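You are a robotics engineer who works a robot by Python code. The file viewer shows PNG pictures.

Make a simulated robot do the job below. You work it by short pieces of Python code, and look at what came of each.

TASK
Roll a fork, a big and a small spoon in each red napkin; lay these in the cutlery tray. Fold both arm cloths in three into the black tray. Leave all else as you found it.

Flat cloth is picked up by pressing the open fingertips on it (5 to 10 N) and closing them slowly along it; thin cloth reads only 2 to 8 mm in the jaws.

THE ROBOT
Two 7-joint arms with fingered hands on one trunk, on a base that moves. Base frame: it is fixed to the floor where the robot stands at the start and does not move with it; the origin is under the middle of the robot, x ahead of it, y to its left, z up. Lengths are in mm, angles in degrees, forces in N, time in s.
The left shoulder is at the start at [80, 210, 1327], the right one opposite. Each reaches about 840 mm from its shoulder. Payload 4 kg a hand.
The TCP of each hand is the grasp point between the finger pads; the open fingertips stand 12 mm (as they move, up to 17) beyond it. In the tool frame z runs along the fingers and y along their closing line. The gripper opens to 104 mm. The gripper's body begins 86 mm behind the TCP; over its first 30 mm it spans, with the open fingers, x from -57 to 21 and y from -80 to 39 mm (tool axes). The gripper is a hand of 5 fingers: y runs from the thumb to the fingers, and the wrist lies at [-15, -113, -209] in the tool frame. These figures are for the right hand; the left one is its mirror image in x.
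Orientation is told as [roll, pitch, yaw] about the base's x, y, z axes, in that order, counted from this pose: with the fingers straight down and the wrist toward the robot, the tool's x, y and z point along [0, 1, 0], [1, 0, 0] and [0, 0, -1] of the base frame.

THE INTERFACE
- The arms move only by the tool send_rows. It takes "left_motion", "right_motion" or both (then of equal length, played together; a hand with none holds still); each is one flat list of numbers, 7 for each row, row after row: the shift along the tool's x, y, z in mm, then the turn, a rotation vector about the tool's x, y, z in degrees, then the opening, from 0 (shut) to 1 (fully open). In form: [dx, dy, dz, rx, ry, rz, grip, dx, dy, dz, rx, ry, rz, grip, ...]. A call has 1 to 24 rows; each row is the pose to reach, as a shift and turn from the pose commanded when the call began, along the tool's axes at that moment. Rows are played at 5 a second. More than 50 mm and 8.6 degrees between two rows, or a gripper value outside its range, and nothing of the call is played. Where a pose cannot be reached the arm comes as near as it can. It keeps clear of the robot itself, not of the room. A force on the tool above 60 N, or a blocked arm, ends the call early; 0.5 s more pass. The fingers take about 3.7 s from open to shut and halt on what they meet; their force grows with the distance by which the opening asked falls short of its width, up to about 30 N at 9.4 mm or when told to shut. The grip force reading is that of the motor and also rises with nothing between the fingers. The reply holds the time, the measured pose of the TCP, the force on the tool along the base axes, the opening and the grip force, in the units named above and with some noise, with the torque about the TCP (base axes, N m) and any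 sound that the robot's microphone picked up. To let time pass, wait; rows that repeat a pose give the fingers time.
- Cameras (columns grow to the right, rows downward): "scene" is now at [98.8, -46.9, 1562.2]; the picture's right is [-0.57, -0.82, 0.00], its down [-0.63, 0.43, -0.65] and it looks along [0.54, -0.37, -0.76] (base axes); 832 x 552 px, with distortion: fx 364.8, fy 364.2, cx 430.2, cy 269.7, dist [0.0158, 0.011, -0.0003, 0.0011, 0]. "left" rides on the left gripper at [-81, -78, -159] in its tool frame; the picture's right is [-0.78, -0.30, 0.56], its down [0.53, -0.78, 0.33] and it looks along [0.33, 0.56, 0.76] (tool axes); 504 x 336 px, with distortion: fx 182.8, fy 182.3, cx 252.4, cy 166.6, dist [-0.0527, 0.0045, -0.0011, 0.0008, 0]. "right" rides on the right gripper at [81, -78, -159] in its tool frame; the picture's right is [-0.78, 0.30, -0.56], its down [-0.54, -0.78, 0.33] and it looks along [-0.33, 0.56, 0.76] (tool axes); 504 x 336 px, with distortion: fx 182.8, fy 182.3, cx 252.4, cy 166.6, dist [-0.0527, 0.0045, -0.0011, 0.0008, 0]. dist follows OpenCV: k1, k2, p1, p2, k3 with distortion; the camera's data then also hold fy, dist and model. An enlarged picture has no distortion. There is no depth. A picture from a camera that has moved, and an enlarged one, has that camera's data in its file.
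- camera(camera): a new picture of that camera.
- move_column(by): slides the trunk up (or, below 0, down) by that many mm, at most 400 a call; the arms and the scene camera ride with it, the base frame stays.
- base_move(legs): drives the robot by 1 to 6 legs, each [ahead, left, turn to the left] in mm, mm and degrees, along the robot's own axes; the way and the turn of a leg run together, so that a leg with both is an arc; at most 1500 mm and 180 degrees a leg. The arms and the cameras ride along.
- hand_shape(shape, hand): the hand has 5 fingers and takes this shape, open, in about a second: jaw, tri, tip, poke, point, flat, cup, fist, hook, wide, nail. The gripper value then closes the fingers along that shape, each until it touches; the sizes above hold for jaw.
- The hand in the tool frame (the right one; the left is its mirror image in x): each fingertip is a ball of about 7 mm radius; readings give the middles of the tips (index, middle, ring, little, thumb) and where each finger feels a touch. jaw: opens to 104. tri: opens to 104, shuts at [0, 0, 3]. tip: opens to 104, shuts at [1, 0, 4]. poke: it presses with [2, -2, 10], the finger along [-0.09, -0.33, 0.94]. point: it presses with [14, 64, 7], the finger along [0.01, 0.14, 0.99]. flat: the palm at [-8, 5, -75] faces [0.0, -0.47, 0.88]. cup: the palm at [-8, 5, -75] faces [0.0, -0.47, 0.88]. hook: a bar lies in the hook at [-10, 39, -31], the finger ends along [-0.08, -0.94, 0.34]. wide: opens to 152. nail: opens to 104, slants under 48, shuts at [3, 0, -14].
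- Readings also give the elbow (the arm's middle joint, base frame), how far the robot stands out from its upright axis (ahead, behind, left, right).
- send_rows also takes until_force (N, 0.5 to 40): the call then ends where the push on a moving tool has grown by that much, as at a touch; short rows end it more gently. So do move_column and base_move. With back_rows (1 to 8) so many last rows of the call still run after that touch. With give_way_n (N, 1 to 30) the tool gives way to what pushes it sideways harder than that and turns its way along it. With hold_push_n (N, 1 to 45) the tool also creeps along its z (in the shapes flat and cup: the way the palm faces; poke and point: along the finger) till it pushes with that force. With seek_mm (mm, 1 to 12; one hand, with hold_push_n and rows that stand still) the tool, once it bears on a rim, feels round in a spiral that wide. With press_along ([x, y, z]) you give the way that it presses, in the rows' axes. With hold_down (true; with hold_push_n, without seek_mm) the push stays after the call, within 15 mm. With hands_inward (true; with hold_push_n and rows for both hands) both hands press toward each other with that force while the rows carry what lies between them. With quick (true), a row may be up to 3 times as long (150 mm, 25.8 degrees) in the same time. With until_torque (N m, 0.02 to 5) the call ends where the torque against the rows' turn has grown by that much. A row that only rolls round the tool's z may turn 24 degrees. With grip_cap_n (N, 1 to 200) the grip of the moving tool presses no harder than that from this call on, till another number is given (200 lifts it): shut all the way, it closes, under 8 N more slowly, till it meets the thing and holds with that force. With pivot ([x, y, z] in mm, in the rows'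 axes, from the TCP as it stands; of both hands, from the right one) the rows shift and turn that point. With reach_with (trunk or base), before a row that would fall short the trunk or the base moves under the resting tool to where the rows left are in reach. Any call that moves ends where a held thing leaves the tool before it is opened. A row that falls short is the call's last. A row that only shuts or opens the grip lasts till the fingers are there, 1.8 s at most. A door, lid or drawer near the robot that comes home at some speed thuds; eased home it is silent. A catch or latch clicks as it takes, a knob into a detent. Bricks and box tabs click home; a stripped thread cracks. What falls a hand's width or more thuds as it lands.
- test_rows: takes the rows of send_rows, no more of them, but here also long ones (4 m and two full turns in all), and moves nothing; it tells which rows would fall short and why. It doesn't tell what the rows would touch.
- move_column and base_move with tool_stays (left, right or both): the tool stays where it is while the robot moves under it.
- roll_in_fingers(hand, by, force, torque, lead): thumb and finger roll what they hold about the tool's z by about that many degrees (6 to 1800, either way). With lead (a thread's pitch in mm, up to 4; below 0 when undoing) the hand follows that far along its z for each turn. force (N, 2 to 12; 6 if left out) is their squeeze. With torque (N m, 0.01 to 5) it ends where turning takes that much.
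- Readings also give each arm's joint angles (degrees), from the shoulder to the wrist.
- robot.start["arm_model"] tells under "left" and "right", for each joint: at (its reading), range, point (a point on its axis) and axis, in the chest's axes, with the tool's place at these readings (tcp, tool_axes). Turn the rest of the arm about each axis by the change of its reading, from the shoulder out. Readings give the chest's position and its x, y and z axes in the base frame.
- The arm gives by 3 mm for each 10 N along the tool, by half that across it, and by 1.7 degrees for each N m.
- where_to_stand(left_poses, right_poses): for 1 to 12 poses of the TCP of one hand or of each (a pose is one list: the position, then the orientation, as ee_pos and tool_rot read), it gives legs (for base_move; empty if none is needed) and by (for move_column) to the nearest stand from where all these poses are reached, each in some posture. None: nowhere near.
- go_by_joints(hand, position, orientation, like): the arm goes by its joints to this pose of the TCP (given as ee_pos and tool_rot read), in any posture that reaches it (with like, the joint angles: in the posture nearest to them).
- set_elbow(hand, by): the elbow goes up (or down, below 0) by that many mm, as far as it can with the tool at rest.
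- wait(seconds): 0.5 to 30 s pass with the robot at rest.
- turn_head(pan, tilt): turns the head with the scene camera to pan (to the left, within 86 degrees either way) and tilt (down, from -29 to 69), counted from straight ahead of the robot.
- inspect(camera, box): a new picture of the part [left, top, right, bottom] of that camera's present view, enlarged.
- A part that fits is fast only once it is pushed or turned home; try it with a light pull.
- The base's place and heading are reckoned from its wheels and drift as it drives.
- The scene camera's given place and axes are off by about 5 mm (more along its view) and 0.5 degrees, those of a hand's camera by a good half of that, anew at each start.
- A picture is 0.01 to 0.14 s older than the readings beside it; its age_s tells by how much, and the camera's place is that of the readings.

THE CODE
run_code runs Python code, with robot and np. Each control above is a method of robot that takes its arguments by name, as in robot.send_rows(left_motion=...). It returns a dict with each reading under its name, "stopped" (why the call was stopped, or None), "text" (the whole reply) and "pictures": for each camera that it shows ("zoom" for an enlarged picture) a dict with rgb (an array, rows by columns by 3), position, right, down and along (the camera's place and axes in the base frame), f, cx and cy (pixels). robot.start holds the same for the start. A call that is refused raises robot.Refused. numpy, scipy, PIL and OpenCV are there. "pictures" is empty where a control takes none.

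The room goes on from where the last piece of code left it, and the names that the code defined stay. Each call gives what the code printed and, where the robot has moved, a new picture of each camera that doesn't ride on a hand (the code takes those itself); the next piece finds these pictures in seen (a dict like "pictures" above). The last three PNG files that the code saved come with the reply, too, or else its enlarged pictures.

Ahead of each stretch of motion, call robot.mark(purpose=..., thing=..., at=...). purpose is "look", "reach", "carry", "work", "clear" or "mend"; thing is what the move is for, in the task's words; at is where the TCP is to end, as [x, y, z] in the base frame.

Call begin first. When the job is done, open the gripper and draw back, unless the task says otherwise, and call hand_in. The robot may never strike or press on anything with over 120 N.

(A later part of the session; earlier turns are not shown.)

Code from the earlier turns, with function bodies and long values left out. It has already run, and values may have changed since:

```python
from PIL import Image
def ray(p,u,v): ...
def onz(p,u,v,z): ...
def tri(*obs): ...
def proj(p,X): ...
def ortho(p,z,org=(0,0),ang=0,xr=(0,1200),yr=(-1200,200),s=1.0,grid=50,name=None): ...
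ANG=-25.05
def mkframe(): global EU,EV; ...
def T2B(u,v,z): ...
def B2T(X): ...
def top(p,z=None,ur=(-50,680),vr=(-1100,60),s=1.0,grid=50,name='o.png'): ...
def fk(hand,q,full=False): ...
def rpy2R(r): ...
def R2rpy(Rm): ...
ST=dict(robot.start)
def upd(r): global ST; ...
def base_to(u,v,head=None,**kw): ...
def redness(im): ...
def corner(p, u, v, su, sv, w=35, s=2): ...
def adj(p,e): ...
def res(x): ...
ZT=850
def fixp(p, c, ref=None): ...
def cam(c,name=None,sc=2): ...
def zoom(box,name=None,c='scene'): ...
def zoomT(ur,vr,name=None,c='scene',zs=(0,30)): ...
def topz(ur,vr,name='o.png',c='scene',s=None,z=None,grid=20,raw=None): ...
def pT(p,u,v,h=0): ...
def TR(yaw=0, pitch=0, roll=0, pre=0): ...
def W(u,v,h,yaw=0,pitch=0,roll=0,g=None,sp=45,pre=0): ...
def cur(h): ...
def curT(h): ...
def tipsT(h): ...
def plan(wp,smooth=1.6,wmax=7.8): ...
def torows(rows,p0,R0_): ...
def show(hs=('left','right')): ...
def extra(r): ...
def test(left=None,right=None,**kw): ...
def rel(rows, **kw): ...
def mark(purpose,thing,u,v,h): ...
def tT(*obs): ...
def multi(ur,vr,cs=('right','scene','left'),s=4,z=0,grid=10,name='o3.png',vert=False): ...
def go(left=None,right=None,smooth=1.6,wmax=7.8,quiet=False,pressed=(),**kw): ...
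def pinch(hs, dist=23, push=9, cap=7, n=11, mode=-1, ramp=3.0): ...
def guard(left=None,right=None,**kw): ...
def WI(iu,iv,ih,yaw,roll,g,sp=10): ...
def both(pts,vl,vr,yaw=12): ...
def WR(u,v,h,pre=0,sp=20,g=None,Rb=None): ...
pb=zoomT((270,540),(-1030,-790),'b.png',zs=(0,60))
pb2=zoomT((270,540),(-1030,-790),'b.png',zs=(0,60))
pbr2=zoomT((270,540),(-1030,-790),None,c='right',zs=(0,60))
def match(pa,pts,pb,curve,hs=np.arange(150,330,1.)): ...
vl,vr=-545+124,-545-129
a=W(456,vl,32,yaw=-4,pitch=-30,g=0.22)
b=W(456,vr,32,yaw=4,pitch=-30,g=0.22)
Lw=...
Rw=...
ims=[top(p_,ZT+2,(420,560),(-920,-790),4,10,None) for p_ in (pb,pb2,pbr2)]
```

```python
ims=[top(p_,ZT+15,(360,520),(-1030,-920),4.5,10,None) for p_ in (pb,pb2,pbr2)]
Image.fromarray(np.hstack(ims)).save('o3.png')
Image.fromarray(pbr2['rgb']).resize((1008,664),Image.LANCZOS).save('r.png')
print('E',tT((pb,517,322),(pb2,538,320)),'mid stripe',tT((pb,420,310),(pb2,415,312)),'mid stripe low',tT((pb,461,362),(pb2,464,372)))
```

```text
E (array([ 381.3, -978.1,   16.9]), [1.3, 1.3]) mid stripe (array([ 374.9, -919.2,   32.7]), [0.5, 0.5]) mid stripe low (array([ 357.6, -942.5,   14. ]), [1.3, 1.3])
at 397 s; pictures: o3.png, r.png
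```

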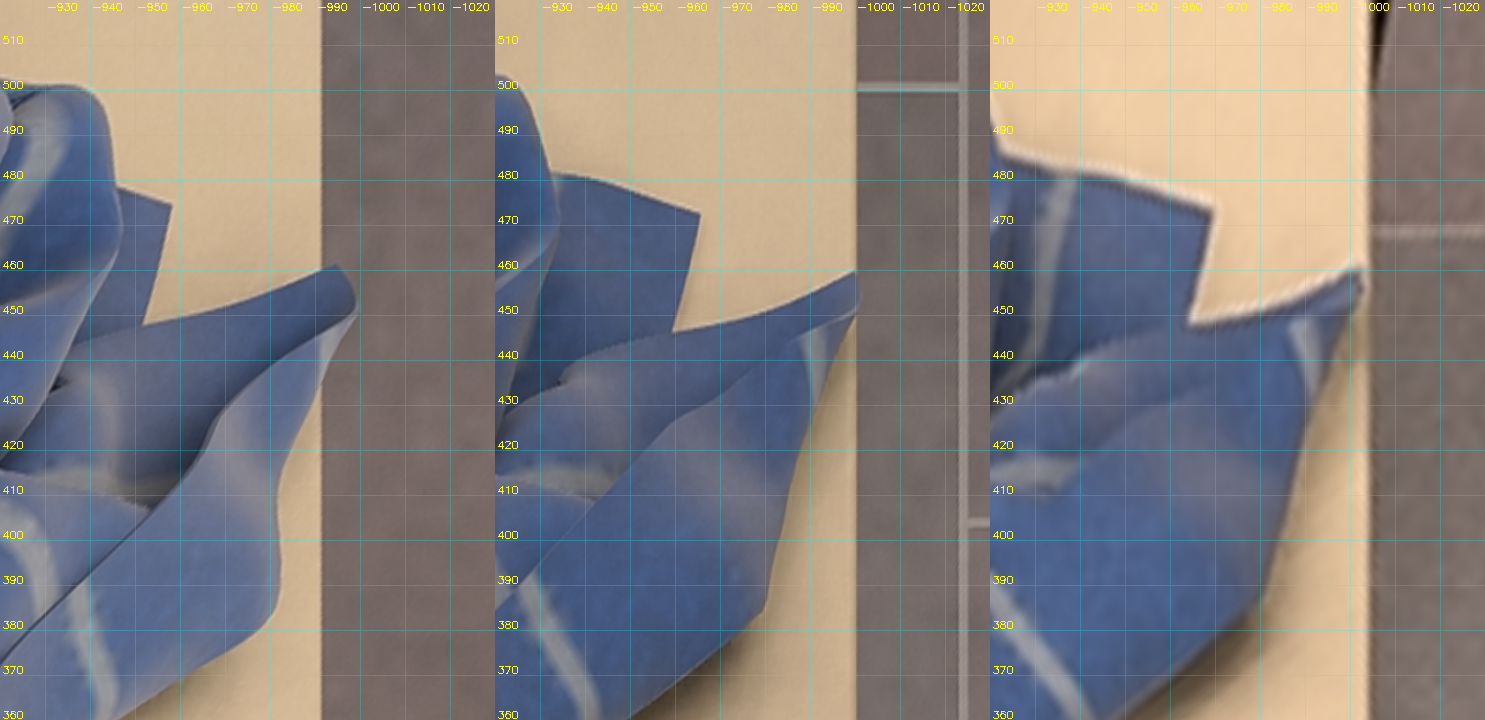

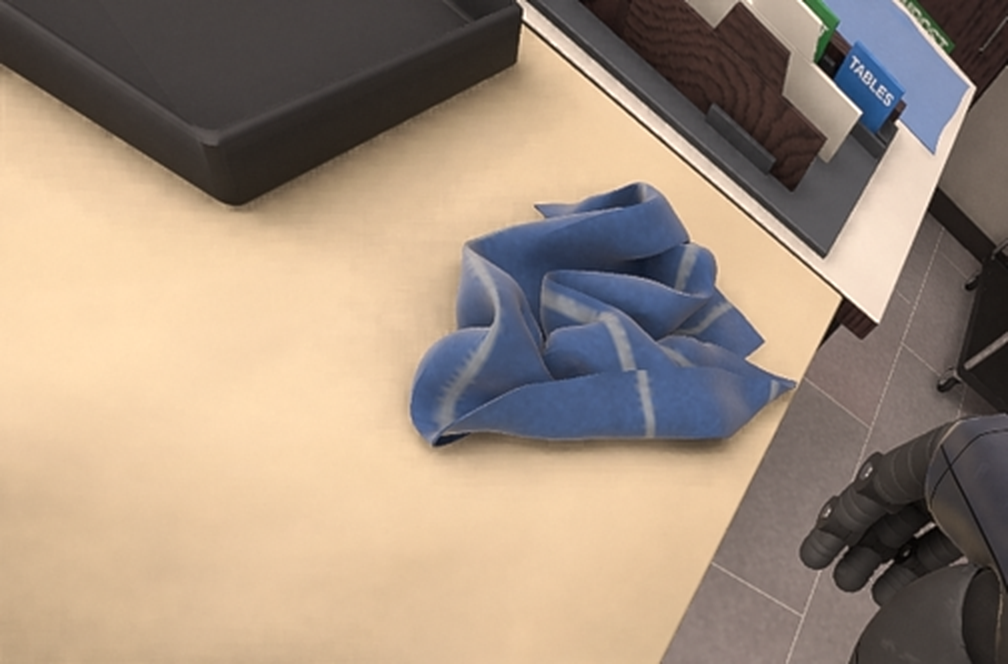

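```python
mark('reach','blue arm cloth',466,-828,62)
Rw=[W(440,-805,110,yaw=4,pitch=-2,g=0.33),W(464,-826,64,yaw=5,pitch=0.8,g=0.33,sp=22)]
guard(right=Rw)
print(tipsT('right'))
pr_=zoomT((420,520),(-880,-790),'r.png',c='right',zs=(0,50))
pl_=zoomT((420,520),(-880,-790),'l.png',c='left',zs=(0,50))
ps=multi((410,530),(-880,-790),cs=('right','left'),s=6,z=3,grid=10)
```

```text
>> right joints allow a turn about the tool's z of: [90.0, -50.0]
t 398.7 7 rows
  right [ 463.9 -826.    64.4    4.8    0.7    0.1] gap 34.7 gf 0.1 F [0.0, 1.4, 1.5] q [28, 43, -33, 55, 26, -56, -7] elb [  53. -853.  245.]
[[ 487.2 -817.8   59.9]
 [ 489.4 -835.3   60. ]
 [ 491.  -852.2   63.9]
 [ 494.4 -866.5   75.3]
 [ 439.2 -828.1   61.6]]
cams [array([ 378.9, -752.1,  229.2]), array([ 238.6, -472.9,  285.2])]
at 399 s; pictures: scene, r.png, l.png, o3.png
```

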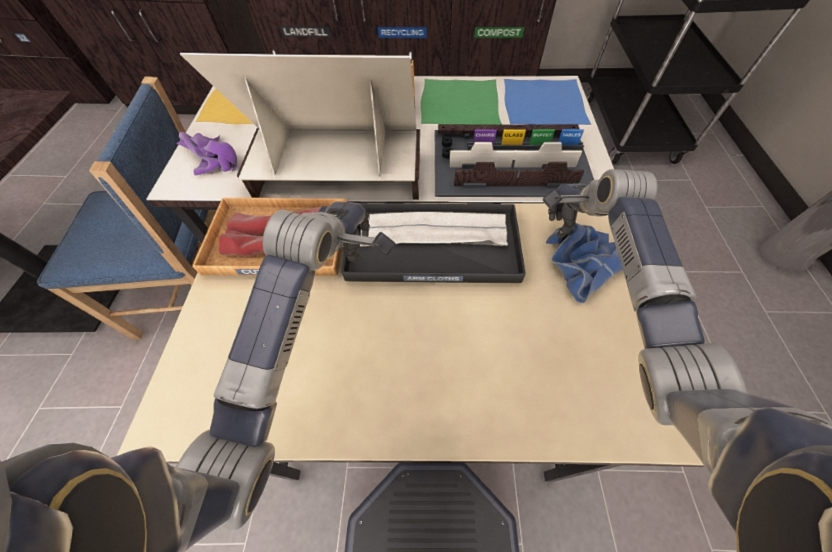

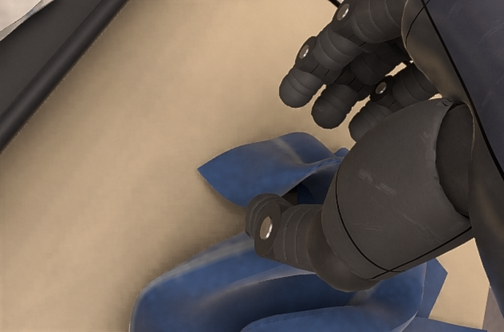

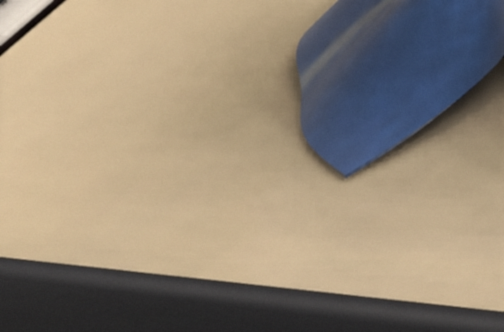

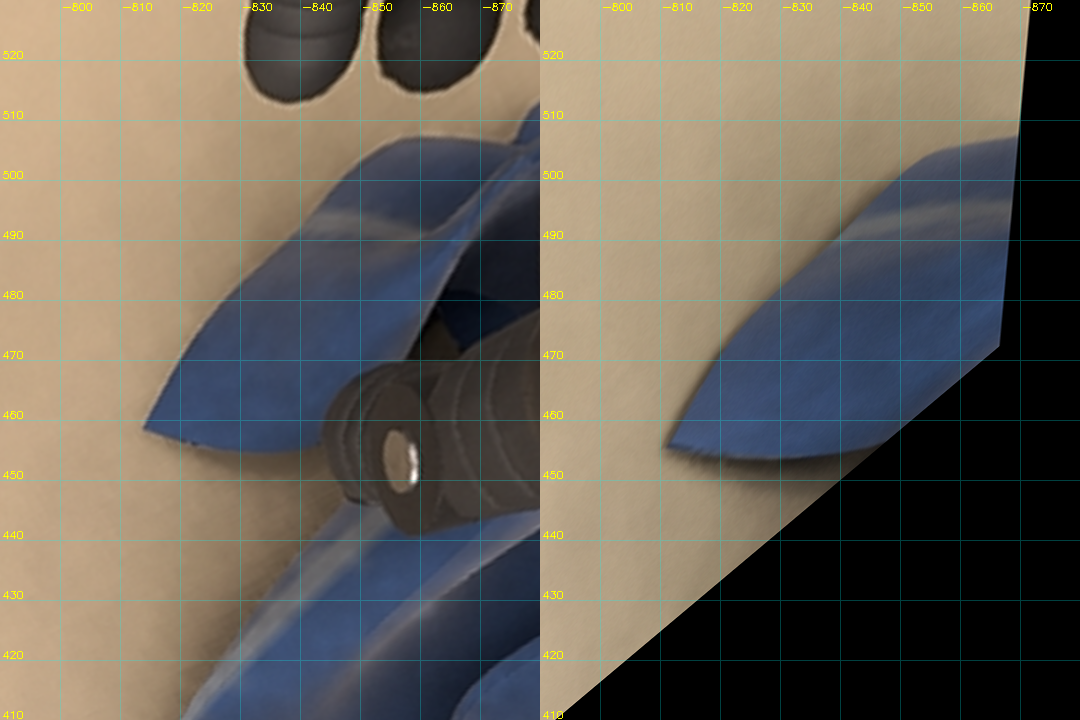

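```python
mark('reach','blue arm cloth',472,-831,13)
go(right=[W(473,-827,35,yaw=8,pitch=0.8,g=0.33,sp=18),W(472,-831,13.5,yaw=8,pitch=0.8,g=0.33,sp=12)],smooth=1.2)
print(tipsT('right'))
pr_=zoomT((430,520),(-870,-800),'r.png',c='right',zs=(0,30))
```

```text
>> right joints allow a turn about the tool's z of: [80.0, -30.0]
t 400.7 5 rows
  right [ 471.9 -831.5   14.     7.8    1.    -0.3] gap 34.7 gf 0.0 F [-0.4, 0.3, 0.7] q [25, 44, -32, 42, 31, -47, -16] elb [  62. -847.  251.]
[[ 494.7 -822.1    9.3]
 [ 497.8 -839.5    9.5]
 [ 500.4 -856.3   13.6]
 [ 504.6 -870.3   25.1]
 [ 447.4 -835.    11.3]]
at 401 s; pictures: scene, r.png
```

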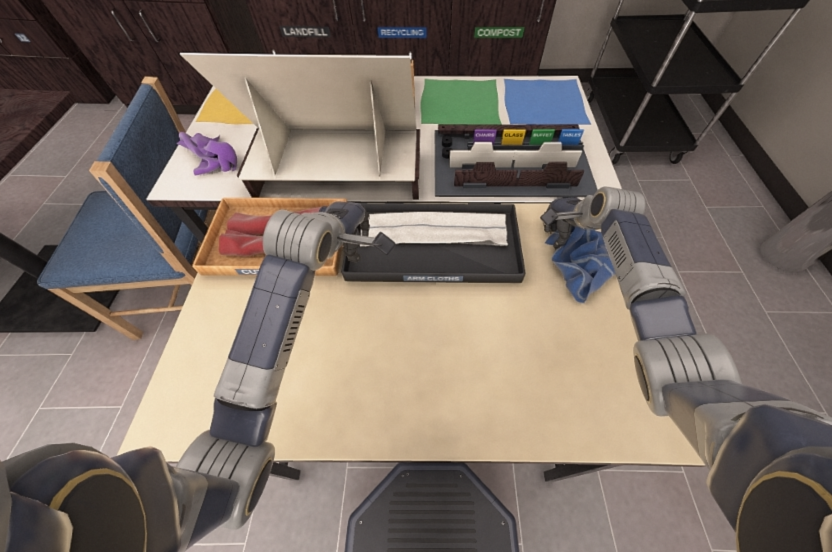

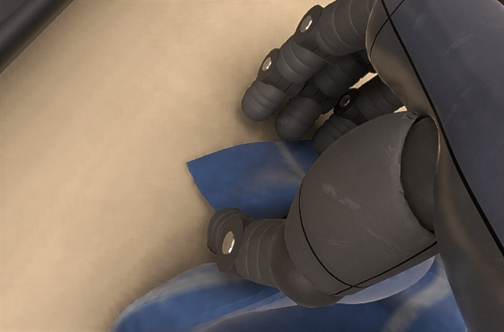

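```python
pinch(('right',),mode=0,dist=21,n=9,ramp=1,push=8,cap=10)
print(tipsT('right'))
pr_=zoomT((430,520),(-870,-800),'r.png',c='right',zs=(0,30))
pl_=zoomT((420,520),(-880,-790),'l.png',c='left',zs=(0,50))
```

```text
>> left_mean force: [-2.68, -0.82, -0.43] | right_mean force: [-0.2, 0.52, 4.26] | right_touch: [[10.5, 25.8, 11.5], [-6.5, 23.0, 12.1], -, -, [3.3, -28.7, 12.1]] | right joints allow a turn about the tool's z of: [80.0, -30.0]
t 401.6
  right [ 472.9 -831.6   12.2    7.9    0.4   -0.3] gap 34.7 gf 0.1 F [-0.8, 0.8, 8.3] q [25, 44, -32, 41, 32, -46, -16] elb [  63. -847.  251.]
  >> right_touch: [[10.6, 6.7, 11.7], [-6.1, 1.5, 11.7], -, -, [3.5, -11.6, 12.2]] | right joints allow a turn about the tool's z of: [80.0, -30.0]
  right [ 473.2 -831.7   12.6    8.     1.3   -0.3] gap 0.0 gf 10.0 F [-0.7, 1.1, 7.7] q [24, 45, -32, 40, 32, -46, -16] elb [  67. -848.  253.]
right [[6.5, 5.2, 4.8], [-9.7, 2.8, 5.1], [-28.6, -0.3, 1.1], [-42.3, 1.6, -12.1], [0.0, -6.8, 3.8]]
[[ 477.4 -824.5    7.6]
 [ 477.2 -840.9    7.5]
 [ 476.9 -860.    11.7]
 [ 480.9 -873.2   24.9]
 [ 466.4 -832.6    9. ]]
at 406 s; pictures: scene, r.png, l.png
```

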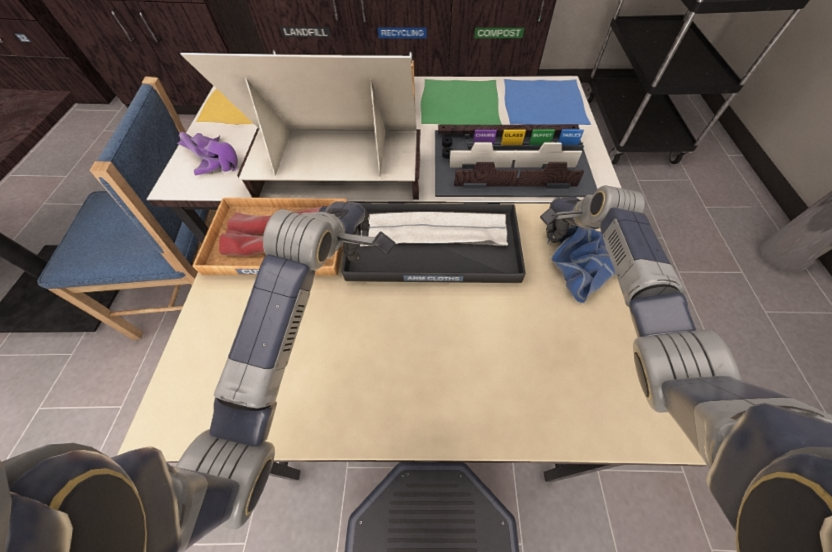

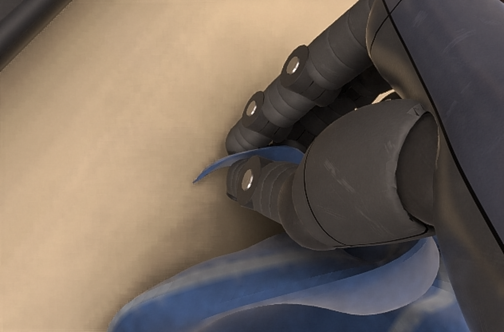

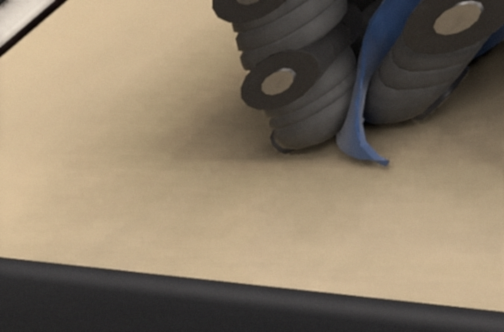

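```python
mark('carry','blue arm cloth',385,-790,430)
Rw=[W(472,-832,60,yaw=8,pitch=0,sp=20),W(440,-835,220,yaw=10,pitch=-20,sp=40),W(385,-790,430,yaw=18,pitch=-48,sp=42)]
Lw=[W(345,-400,140,yaw=-10,pitch=-12),W(300,-400,170,yaw=-22,pitch=-28),W(250,-400,200,yaw=-38,pitch=-42)]
guard(left=Lw,right=Rw,pressed=('right',),grip_cap_n=12)
print(ST['right_fingertips'])
pl_=cam('left','l.png');pr_=cam('right','r.png')
```

```text
>> left joints allow a turn about the tool's z of: [280.0, -40.0] | right joints allow a turn about the tool's z of: [210.0, -190.0]
t 408.9 14 rows
  left [ 251.1 -400.3  200.1  -37.7  -42.2   -0.1] gap 39.4 gf 0.1 F [-0.6, -2.5, 0.3] q [44, -11, -18, 115, 69, -69, -70] elb [-172. -384.  187.]
  right [ 383.2 -790.7  430.1   18.2  -48.    -0.1] gap 0.0 gf 12.2 F [-1.0, 0.5, -3.5] q [42, 38, -22, 112, 49, -63, -14] elb [   9. -876.  230.]
[[6.2, 3.9, 5.2], [-11.5, 3.6, 4.9], [-28.6, -0.3, 1.1], [-42.3, 1.6, -12.1], [0.0, -6.8, 3.8]]
at 409 s; pictures: scene, l.png, r.png
```

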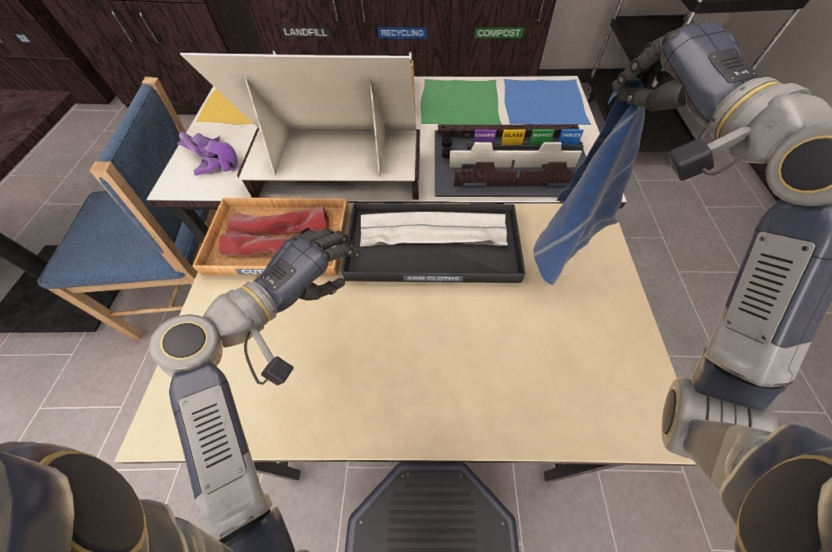

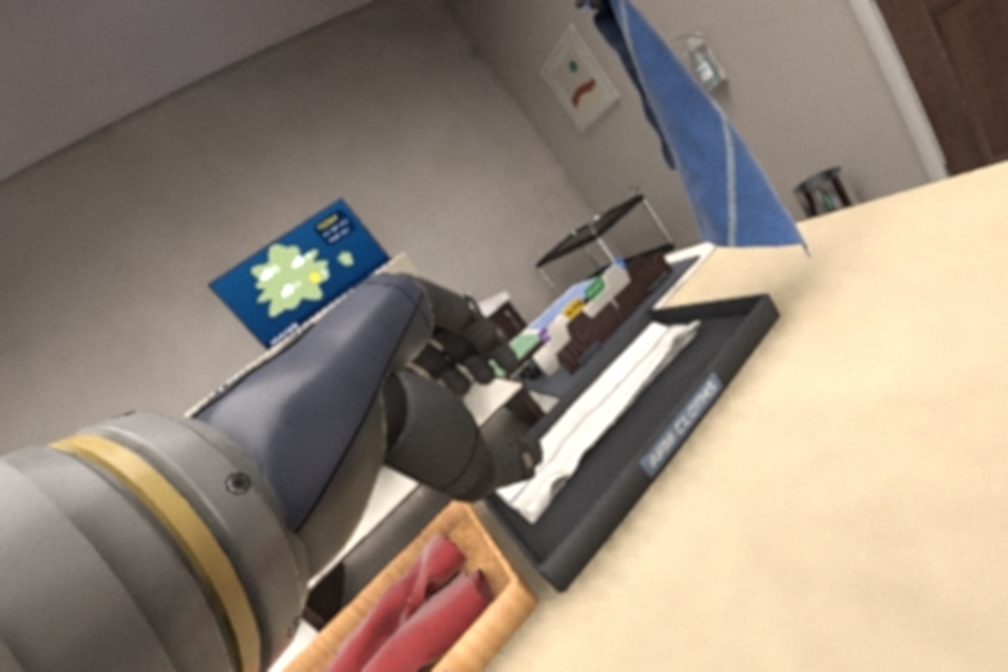

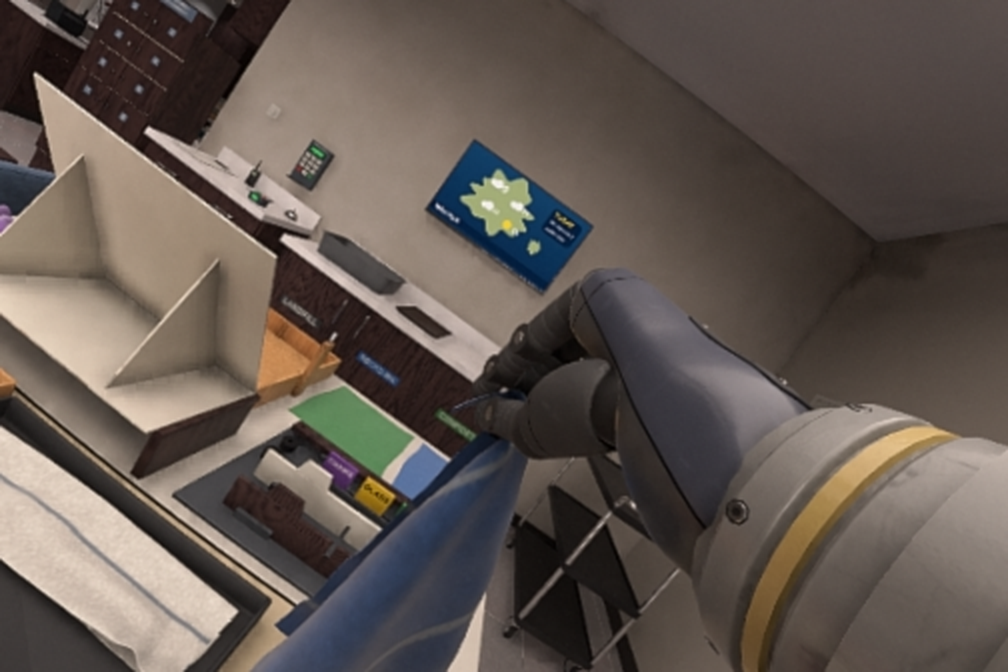

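```python
ps_=zoom((510,70,680,295),'s.png')
pl_=zoom((270,0,430,140),'l.png',c='left')
im=Image.open('l.png');im.resize((im.width*2,im.height*2),Image.LANCZOS).save('l.png')
ps2=zoom((520,160,640,290),'s2.png')
```

```text
at 412 s; pictures: s.png, l.png, s2.png
```

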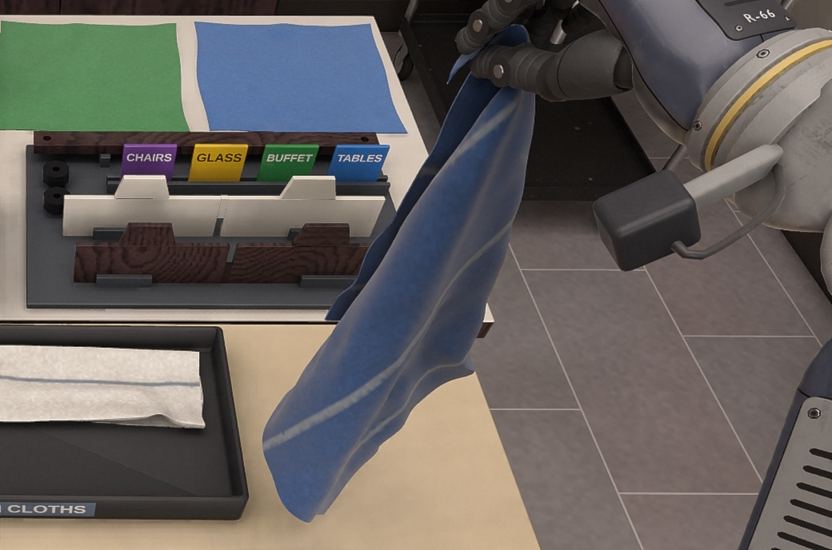

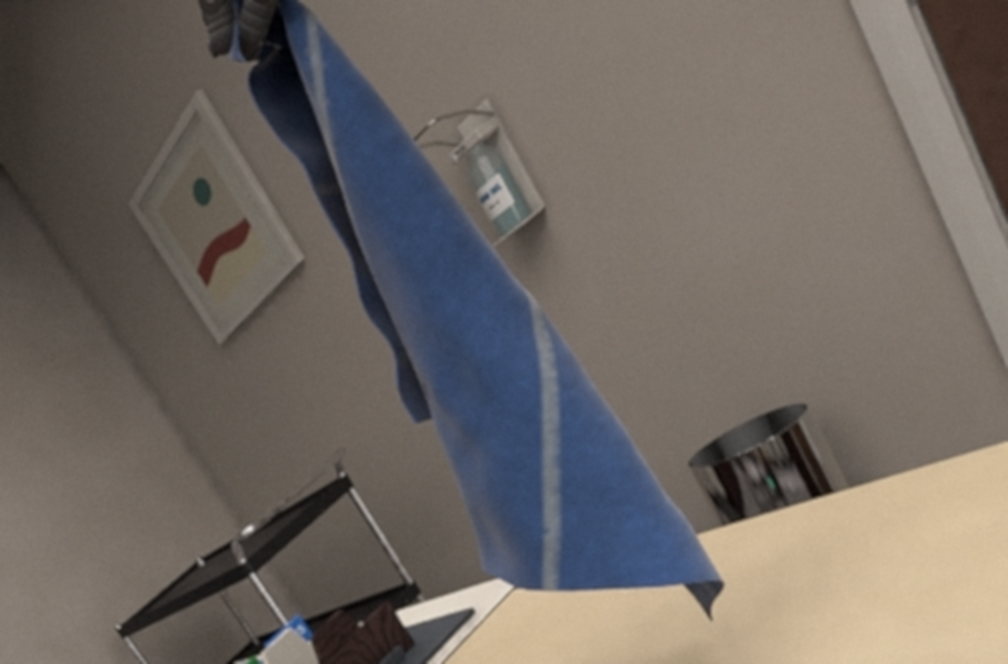

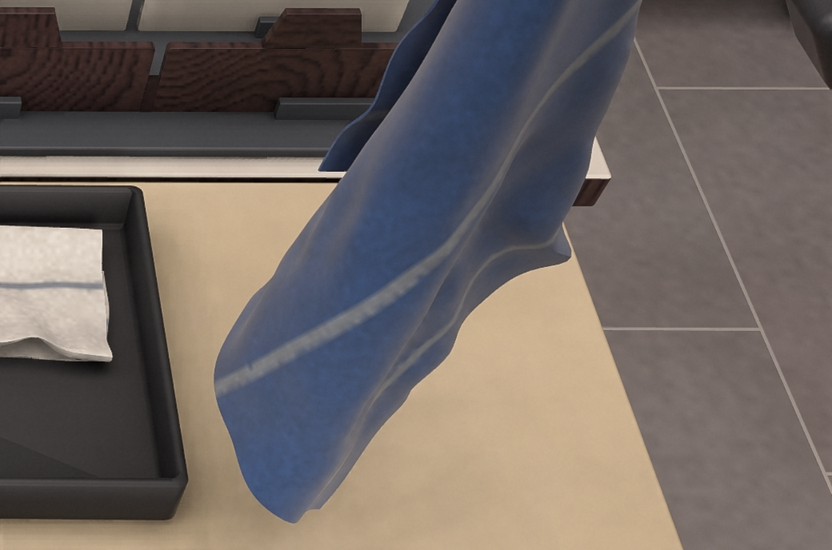

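```python
mark('carry','blue arm cloth',170,-480,440)
base_to(-300,-545,head=ANG)
Rw=[W(220,-640,455,yaw=20,pitch=-50,sp=35),W(175,-480,445,yaw=22,pitch=-50,sp=30)]
Lw=[W(150,-300,185,yaw=-30,pitch=-32),W(170,-240,170,yaw=-25,pitch=-25)]
guard(left=Lw,right=Rw)
print(ST['right_fingertips'])
pl_=zoomT((90,260),(-570,-400),'l.png',c='left',zs=(0,300))
```

```text
base [-296.  -548.4    0. ] -25.2 None
  >> left joints allow a turn about the tool's z of: [180.0, -130.0] | right joints allow a turn about the tool's z of: [180.0, -220.0]
t 417.8 12 rows
  left [ 170.3 -239.7  169.5  -24.9  -25.1   -0.3] gap 39.4 gf 0.1 F [-2.4, -0.8, -0.3] q [50, 8, -8, 105, 56, -81, -58] elb [-204. -320.  178.]
  right [ 175.5 -478.6  444.7   21.6  -49.9    0.4] gap 0.0 gf 11.8 F [0.3, 0.2, -1.8] q [-8, 41, -43, 123, -18, -79, 33] elb [ -29. -747.  242.]
[[6.2, 3.9, 5.2], [-11.5, 3.6, 4.9], [-28.6, -0.3, 1.1], [-42.3, 1.6, -12.1], [0.0, -6.8, 3.8]]
at 418 s; pictures: scene, l.png
```

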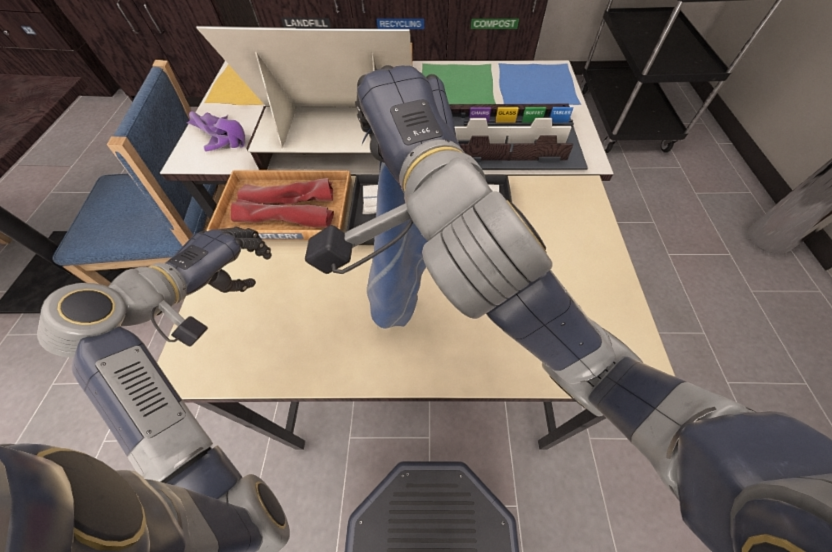

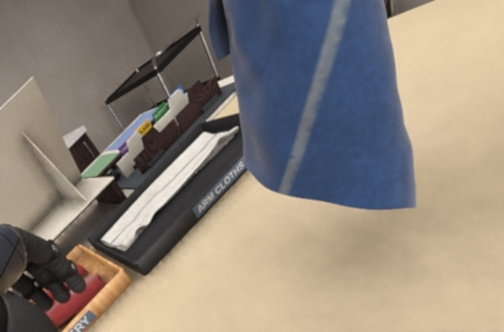

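```python
Rw=[W(175,-490,425,yaw=45,pitch=-48,sp=25),W(168,-545,375,yaw=46,pitch=-44,sp=30),W(152,-670,260,yaw=44,pitch=-30,sp=32),W(135,-800,150,yaw=32,pitch=-15,sp=32)]
test(right=Rw)
mark('work','blue arm cloth',135,-800,150)
guard(right=Rw)
print(ST['right_fingertips'])
pl_=zoomT((60,330),(-760,-430),'l.png',c='left',zs=(0,60))
ps_=zoomT((40,330),(-820,-430),'s.png',zs=(0,60))
```

```text
18 rows: every row is in reach
right fingertips at the last pose, as now bent (base frame): [[466.0, -738.0, 998.0], [467.0, -756.0, 997.0], [465.0, -773.0, 1000.0], [466.0, -787.0, 1013.0], [456.0, -746.0, 995.0]]
  >> right joints allow a turn about the tool's z of: [110.0, -190.0]
t 424.6 18 rows
  right [ 136.9 -802.3  150.9   32.3  -14.9   -0.3] gap 0.0 gf 12.3 F [0.2, 0.1, -0.2] q [61, 5, -29, 112, 47, -87, -54] elb [-221. -768.  177.]
[[6.2, 3.9, 5.2], [-11.5, 3.6, 4.9], [-28.6, -0.3, 1.1], [-42.3, 1.6, -12.1], [-0.3, -6.0, 3.3]]
at 425 s; pictures: scene, l.png, s.png
```

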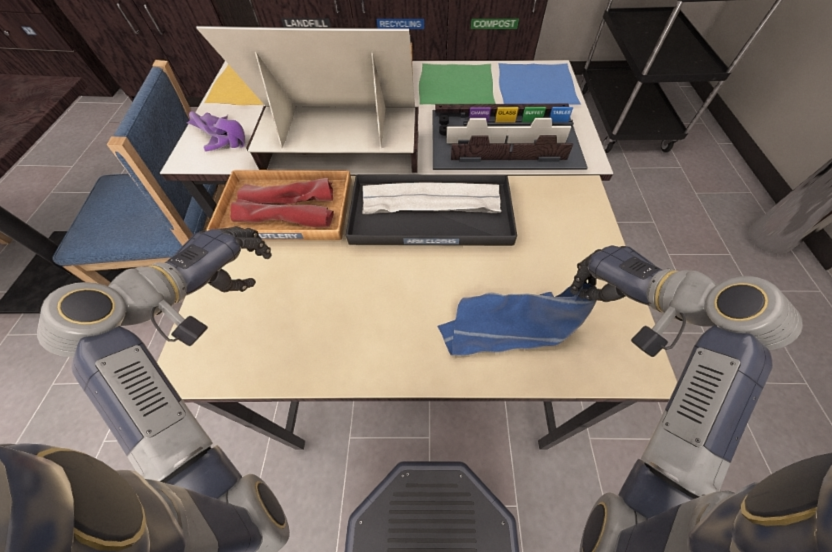

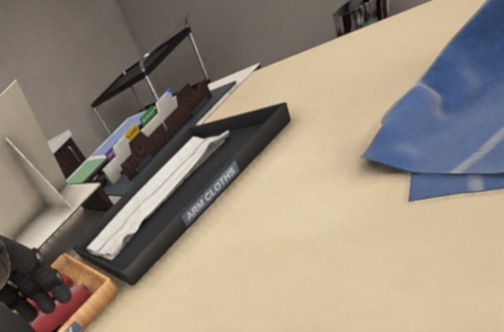

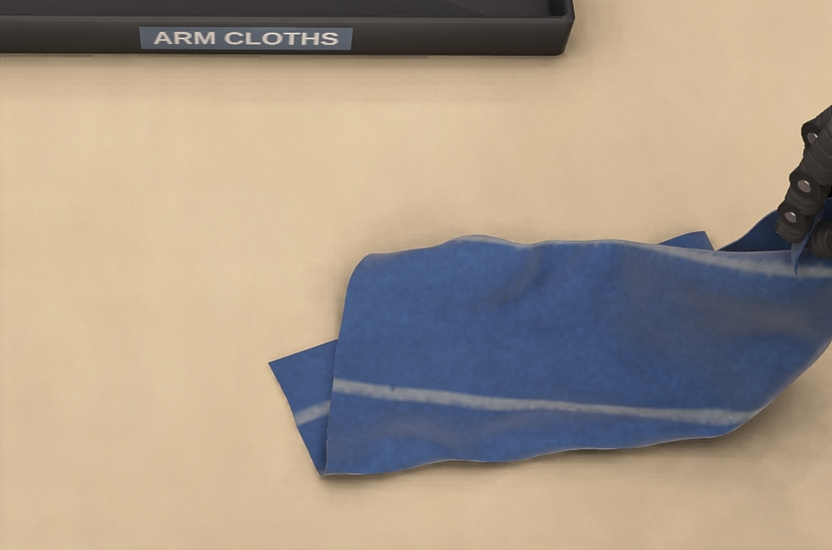

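```python
print('P3',tT((ps_,269,363),(pl_,409,201)))
print('fold end',tT((ps_,358,262),(pl_,363,157)))
ps=multi((70,250),(-700,-520),cs=('scene','left'),s=3.5,z=8,grid=20)
pl_=zoomT((130,230),(-640,-560),'l.png',c='left',zs=(0,30))
```

```text
P3 (array([ 136.5, -557.7,   -0.5]), [0.3, 0.3])
fold end (array([ 190.4, -607.2,   16.8]), [0.7, 0.7])
cams [array([-184.2, -542. ,  695.7]), array([   6.2, -255.6,  283.5])]
at 425 s; pictures: o3.png, l.png
```

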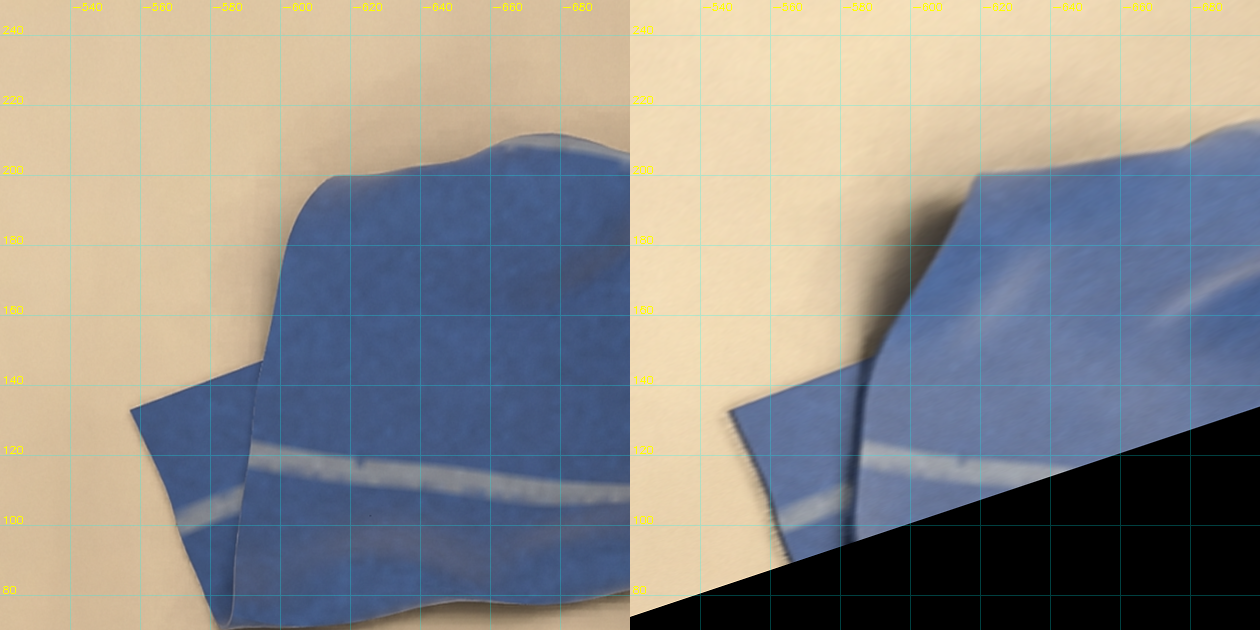

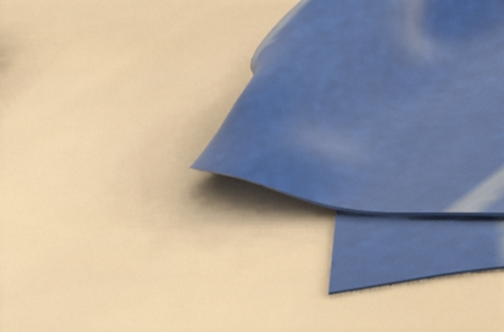

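```python
mark('reach','blue arm cloth',192,-626,13)
Lw=[W(190,-480,120,yaw=-15,pitch=-8,g=0.37),W(194,-615,70,yaw=-8,pitch=0.8,g=0.37,sp=35),W(193,-627,42,yaw=-8,pitch=0.8,g=0.37,sp=18)]
guard(left=Lw)
print(tipsT('left'))
ps=multi((120,250),(-690,-570),cs=('left',),s=6,z=12,grid=10)
pl_=zoomT((130,240),(-680,-570),'l.png',c='left',zs=(0,40))
```

```text
>> left joints allow a turn about the tool's z of: [130.0, -90.0]
t 428.5 13 rows
  left [ 193.  -625.4   40.    -8.     1.     0.2] gap 39.4 gf 0.0 F [-1.5, -0.8, 0.4] q [-12, 28, -44, 74, -8, -70, 49] elb [ -86. -351.  207.]
[[ 218.1 -634.6   35. ]
 [ 220.6 -618.1   35.8]
 [ 222.9 -601.3   39. ]
 [ 228.4 -586.4   51.7]
 [ 166.2 -622.2   37.9]]
cams [array([ 103.7, -697.9,  203.9])]
at 429 s; pictures: scene, o3.png, l.png
```

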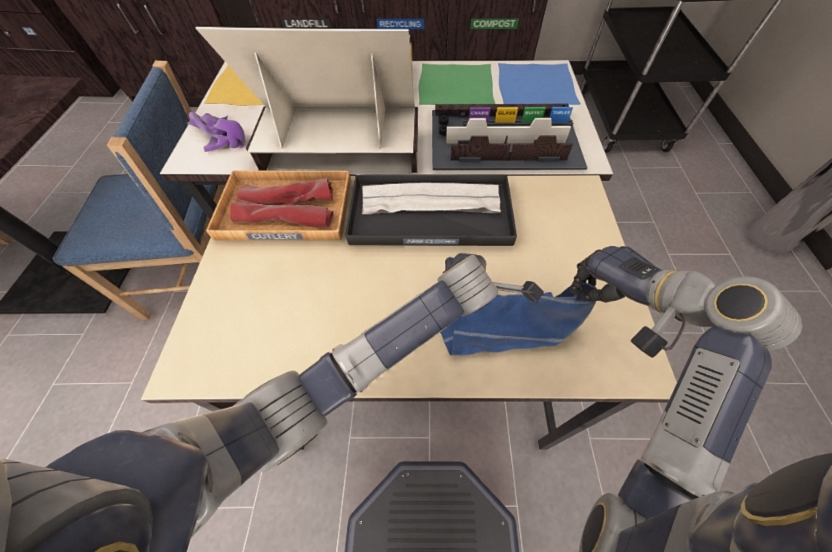

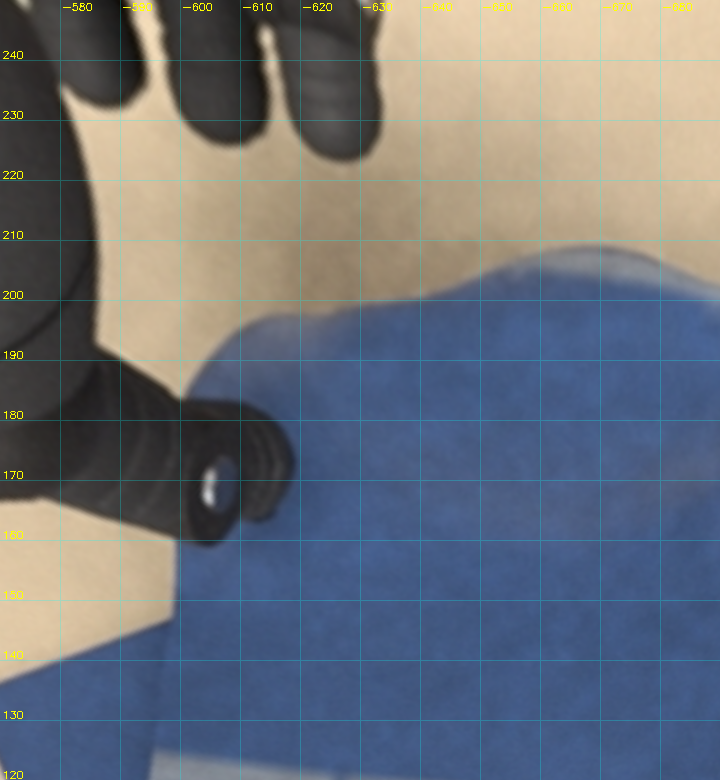

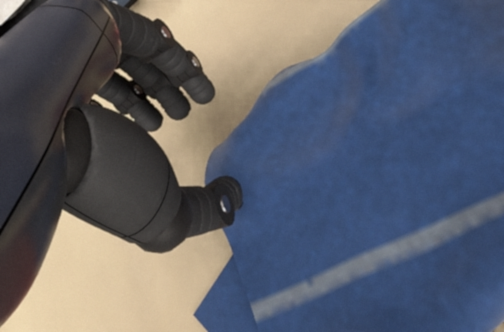

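```python
go(left=[W(192,-626,14,yaw=-8,pitch=0.8,sp=12)],smooth=1.0)
pinch(('left',),mode=-0.7,dist=21,n=9,ramp=1,push=8,cap=10)
print(tipsT('left'))
pl_=zoomT((130,240),(-680,-570),'l.png',c='left',zs=(0,40))
pr_=zoomT((130,240),(-680,-570),'r.png',c='right',zs=(0,40))
```

```text
>> left joints allow a turn about the tool's z of: [120.0, -80.0]
t 429.8 4 rows
  left [ 192.2 -626.1   14.4   -8.1    0.5   -0.1] gap 39.4 gf 0.0 F [-1.4, -0.3, 0.7] q [-12, 27, -44, 70, -9, -66, 51] elb [ -93. -350.  204.]
  >> left_mean force: [-1.29, -0.1, 3.93] | left_touch: [-, [7.4, 24.8, 11.9], -, -, -] | right_mean force: [-0.36, 0.13, -0.55] | left joints allow a turn about the tool's z of: [120.0, -80.0]
t 430.6
  left [ 192.5 -626.8   11.7   -8.3    0.5   -0.2] gap 40.0 gf 0.1 F [-1.5, 0.4, 8.5] q [-13, 27, -44, 70, -9, -65, 51] elb [ -92. -351.  204.]
  >> left_touch: [-, [6.7, 0.3, 12.5], -, -, -] | left joints allow a turn about the tool's z of: [130.0, -90.0]
  left [ 179.7 -624.2   12.4   -8.1    1.     0. ] gap 0.0 gf 9.1 F [1.2, -2.0, 8.6] q [-12, 25, -44, 72, -10, -66, 51] elb [-101. -348.  200.]
left [[-5.0, 4.9, 5.6], [10.8, 1.8, 4.9], [28.3, 0.5, -0.1], [43.4, 1.9, -12.1], [0.0, -11.2, 3.9]]
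[[ 183.8 -629.9    6.7]
 [ 182.9 -613.8    7.5]
 [ 184.2 -596.3   12.5]
 [ 187.9 -581.6   24.5]
 [ 168.6 -622.6    8.7]]
at 433 s; pictures: scene, l.png, r.png
```

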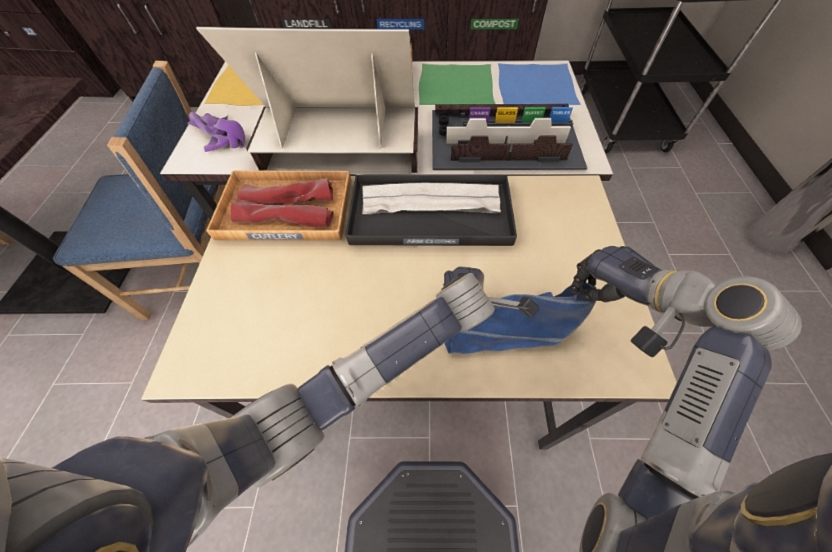

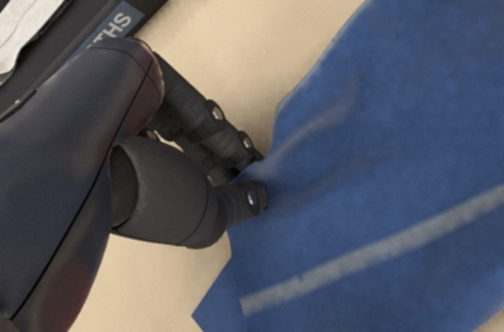

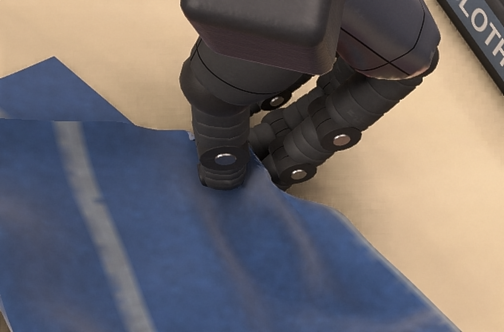

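```python
mark('carry','blue arm cloth',200,-690,315)
Lw=[W(180,-605,60,yaw=-8,pitch=0,sp=22),W(190,-510,170,yaw=-10,pitch=-14,sp=35),W(200,-405,280,yaw=-12,pitch=-28,sp=35)]
Rw=[W(145,-800,165,yaw=30,pitch=-16,sp=25),W(175,-750,240,yaw=20,pitch=-22,sp=35),W(200,-690,315,yaw=12,pitch=-28,sp=35)]
guard(left=Lw,right=Rw,pressed=('left',),grip_cap_n=12)
print(ST['left_fingertips'],ST['right_fingertips'])
ps_=zoomT((150,250),(-740,-360),'s.png',zs=(0,340))
pr_=cam('right','r.png');pl_=cam('left','l.png')
```

```text
>> left joints allow a turn about the tool's z of: [240.0, -230.0] | right joints allow a turn about the tool's z of: [230.0, -230.0]
t 436.3 13 rows
  left [ 196.4 -404.7  280.9  -12.   -28.2   -0.2] gap 0.0 gf 11.8 F [-3.6, -4.6, -1.2] q [23, 11, -28, 128, 10, -72, -2] elb [-184. -313.  179.]
  right [ 200.4 -688.2  316.2   11.5  -28.4    0.2] gap 0.0 gf 11.6 F [0.9, 3.3, -2.0] q [35, 24, -43, 128, 12, -79, 10] elb [-137. -829.  197.]
[[-7.4, 4.1, 4.6], [12.0, 2.2, 5.0], [28.3, 0.5, -0.1], [43.4, 1.9, -12.1], [-0.1, -9.5, 4.3]] [[6.2, 3.9, 5.2], [-10.4, 2.4, 5.7], [-28.6, -0.3, 1.1], [-42.3, 1.6, -12.1], [-0.3, -6.0, 3.3]]
at 437 s; pictures: scene, s.png, r.png, l.png
```

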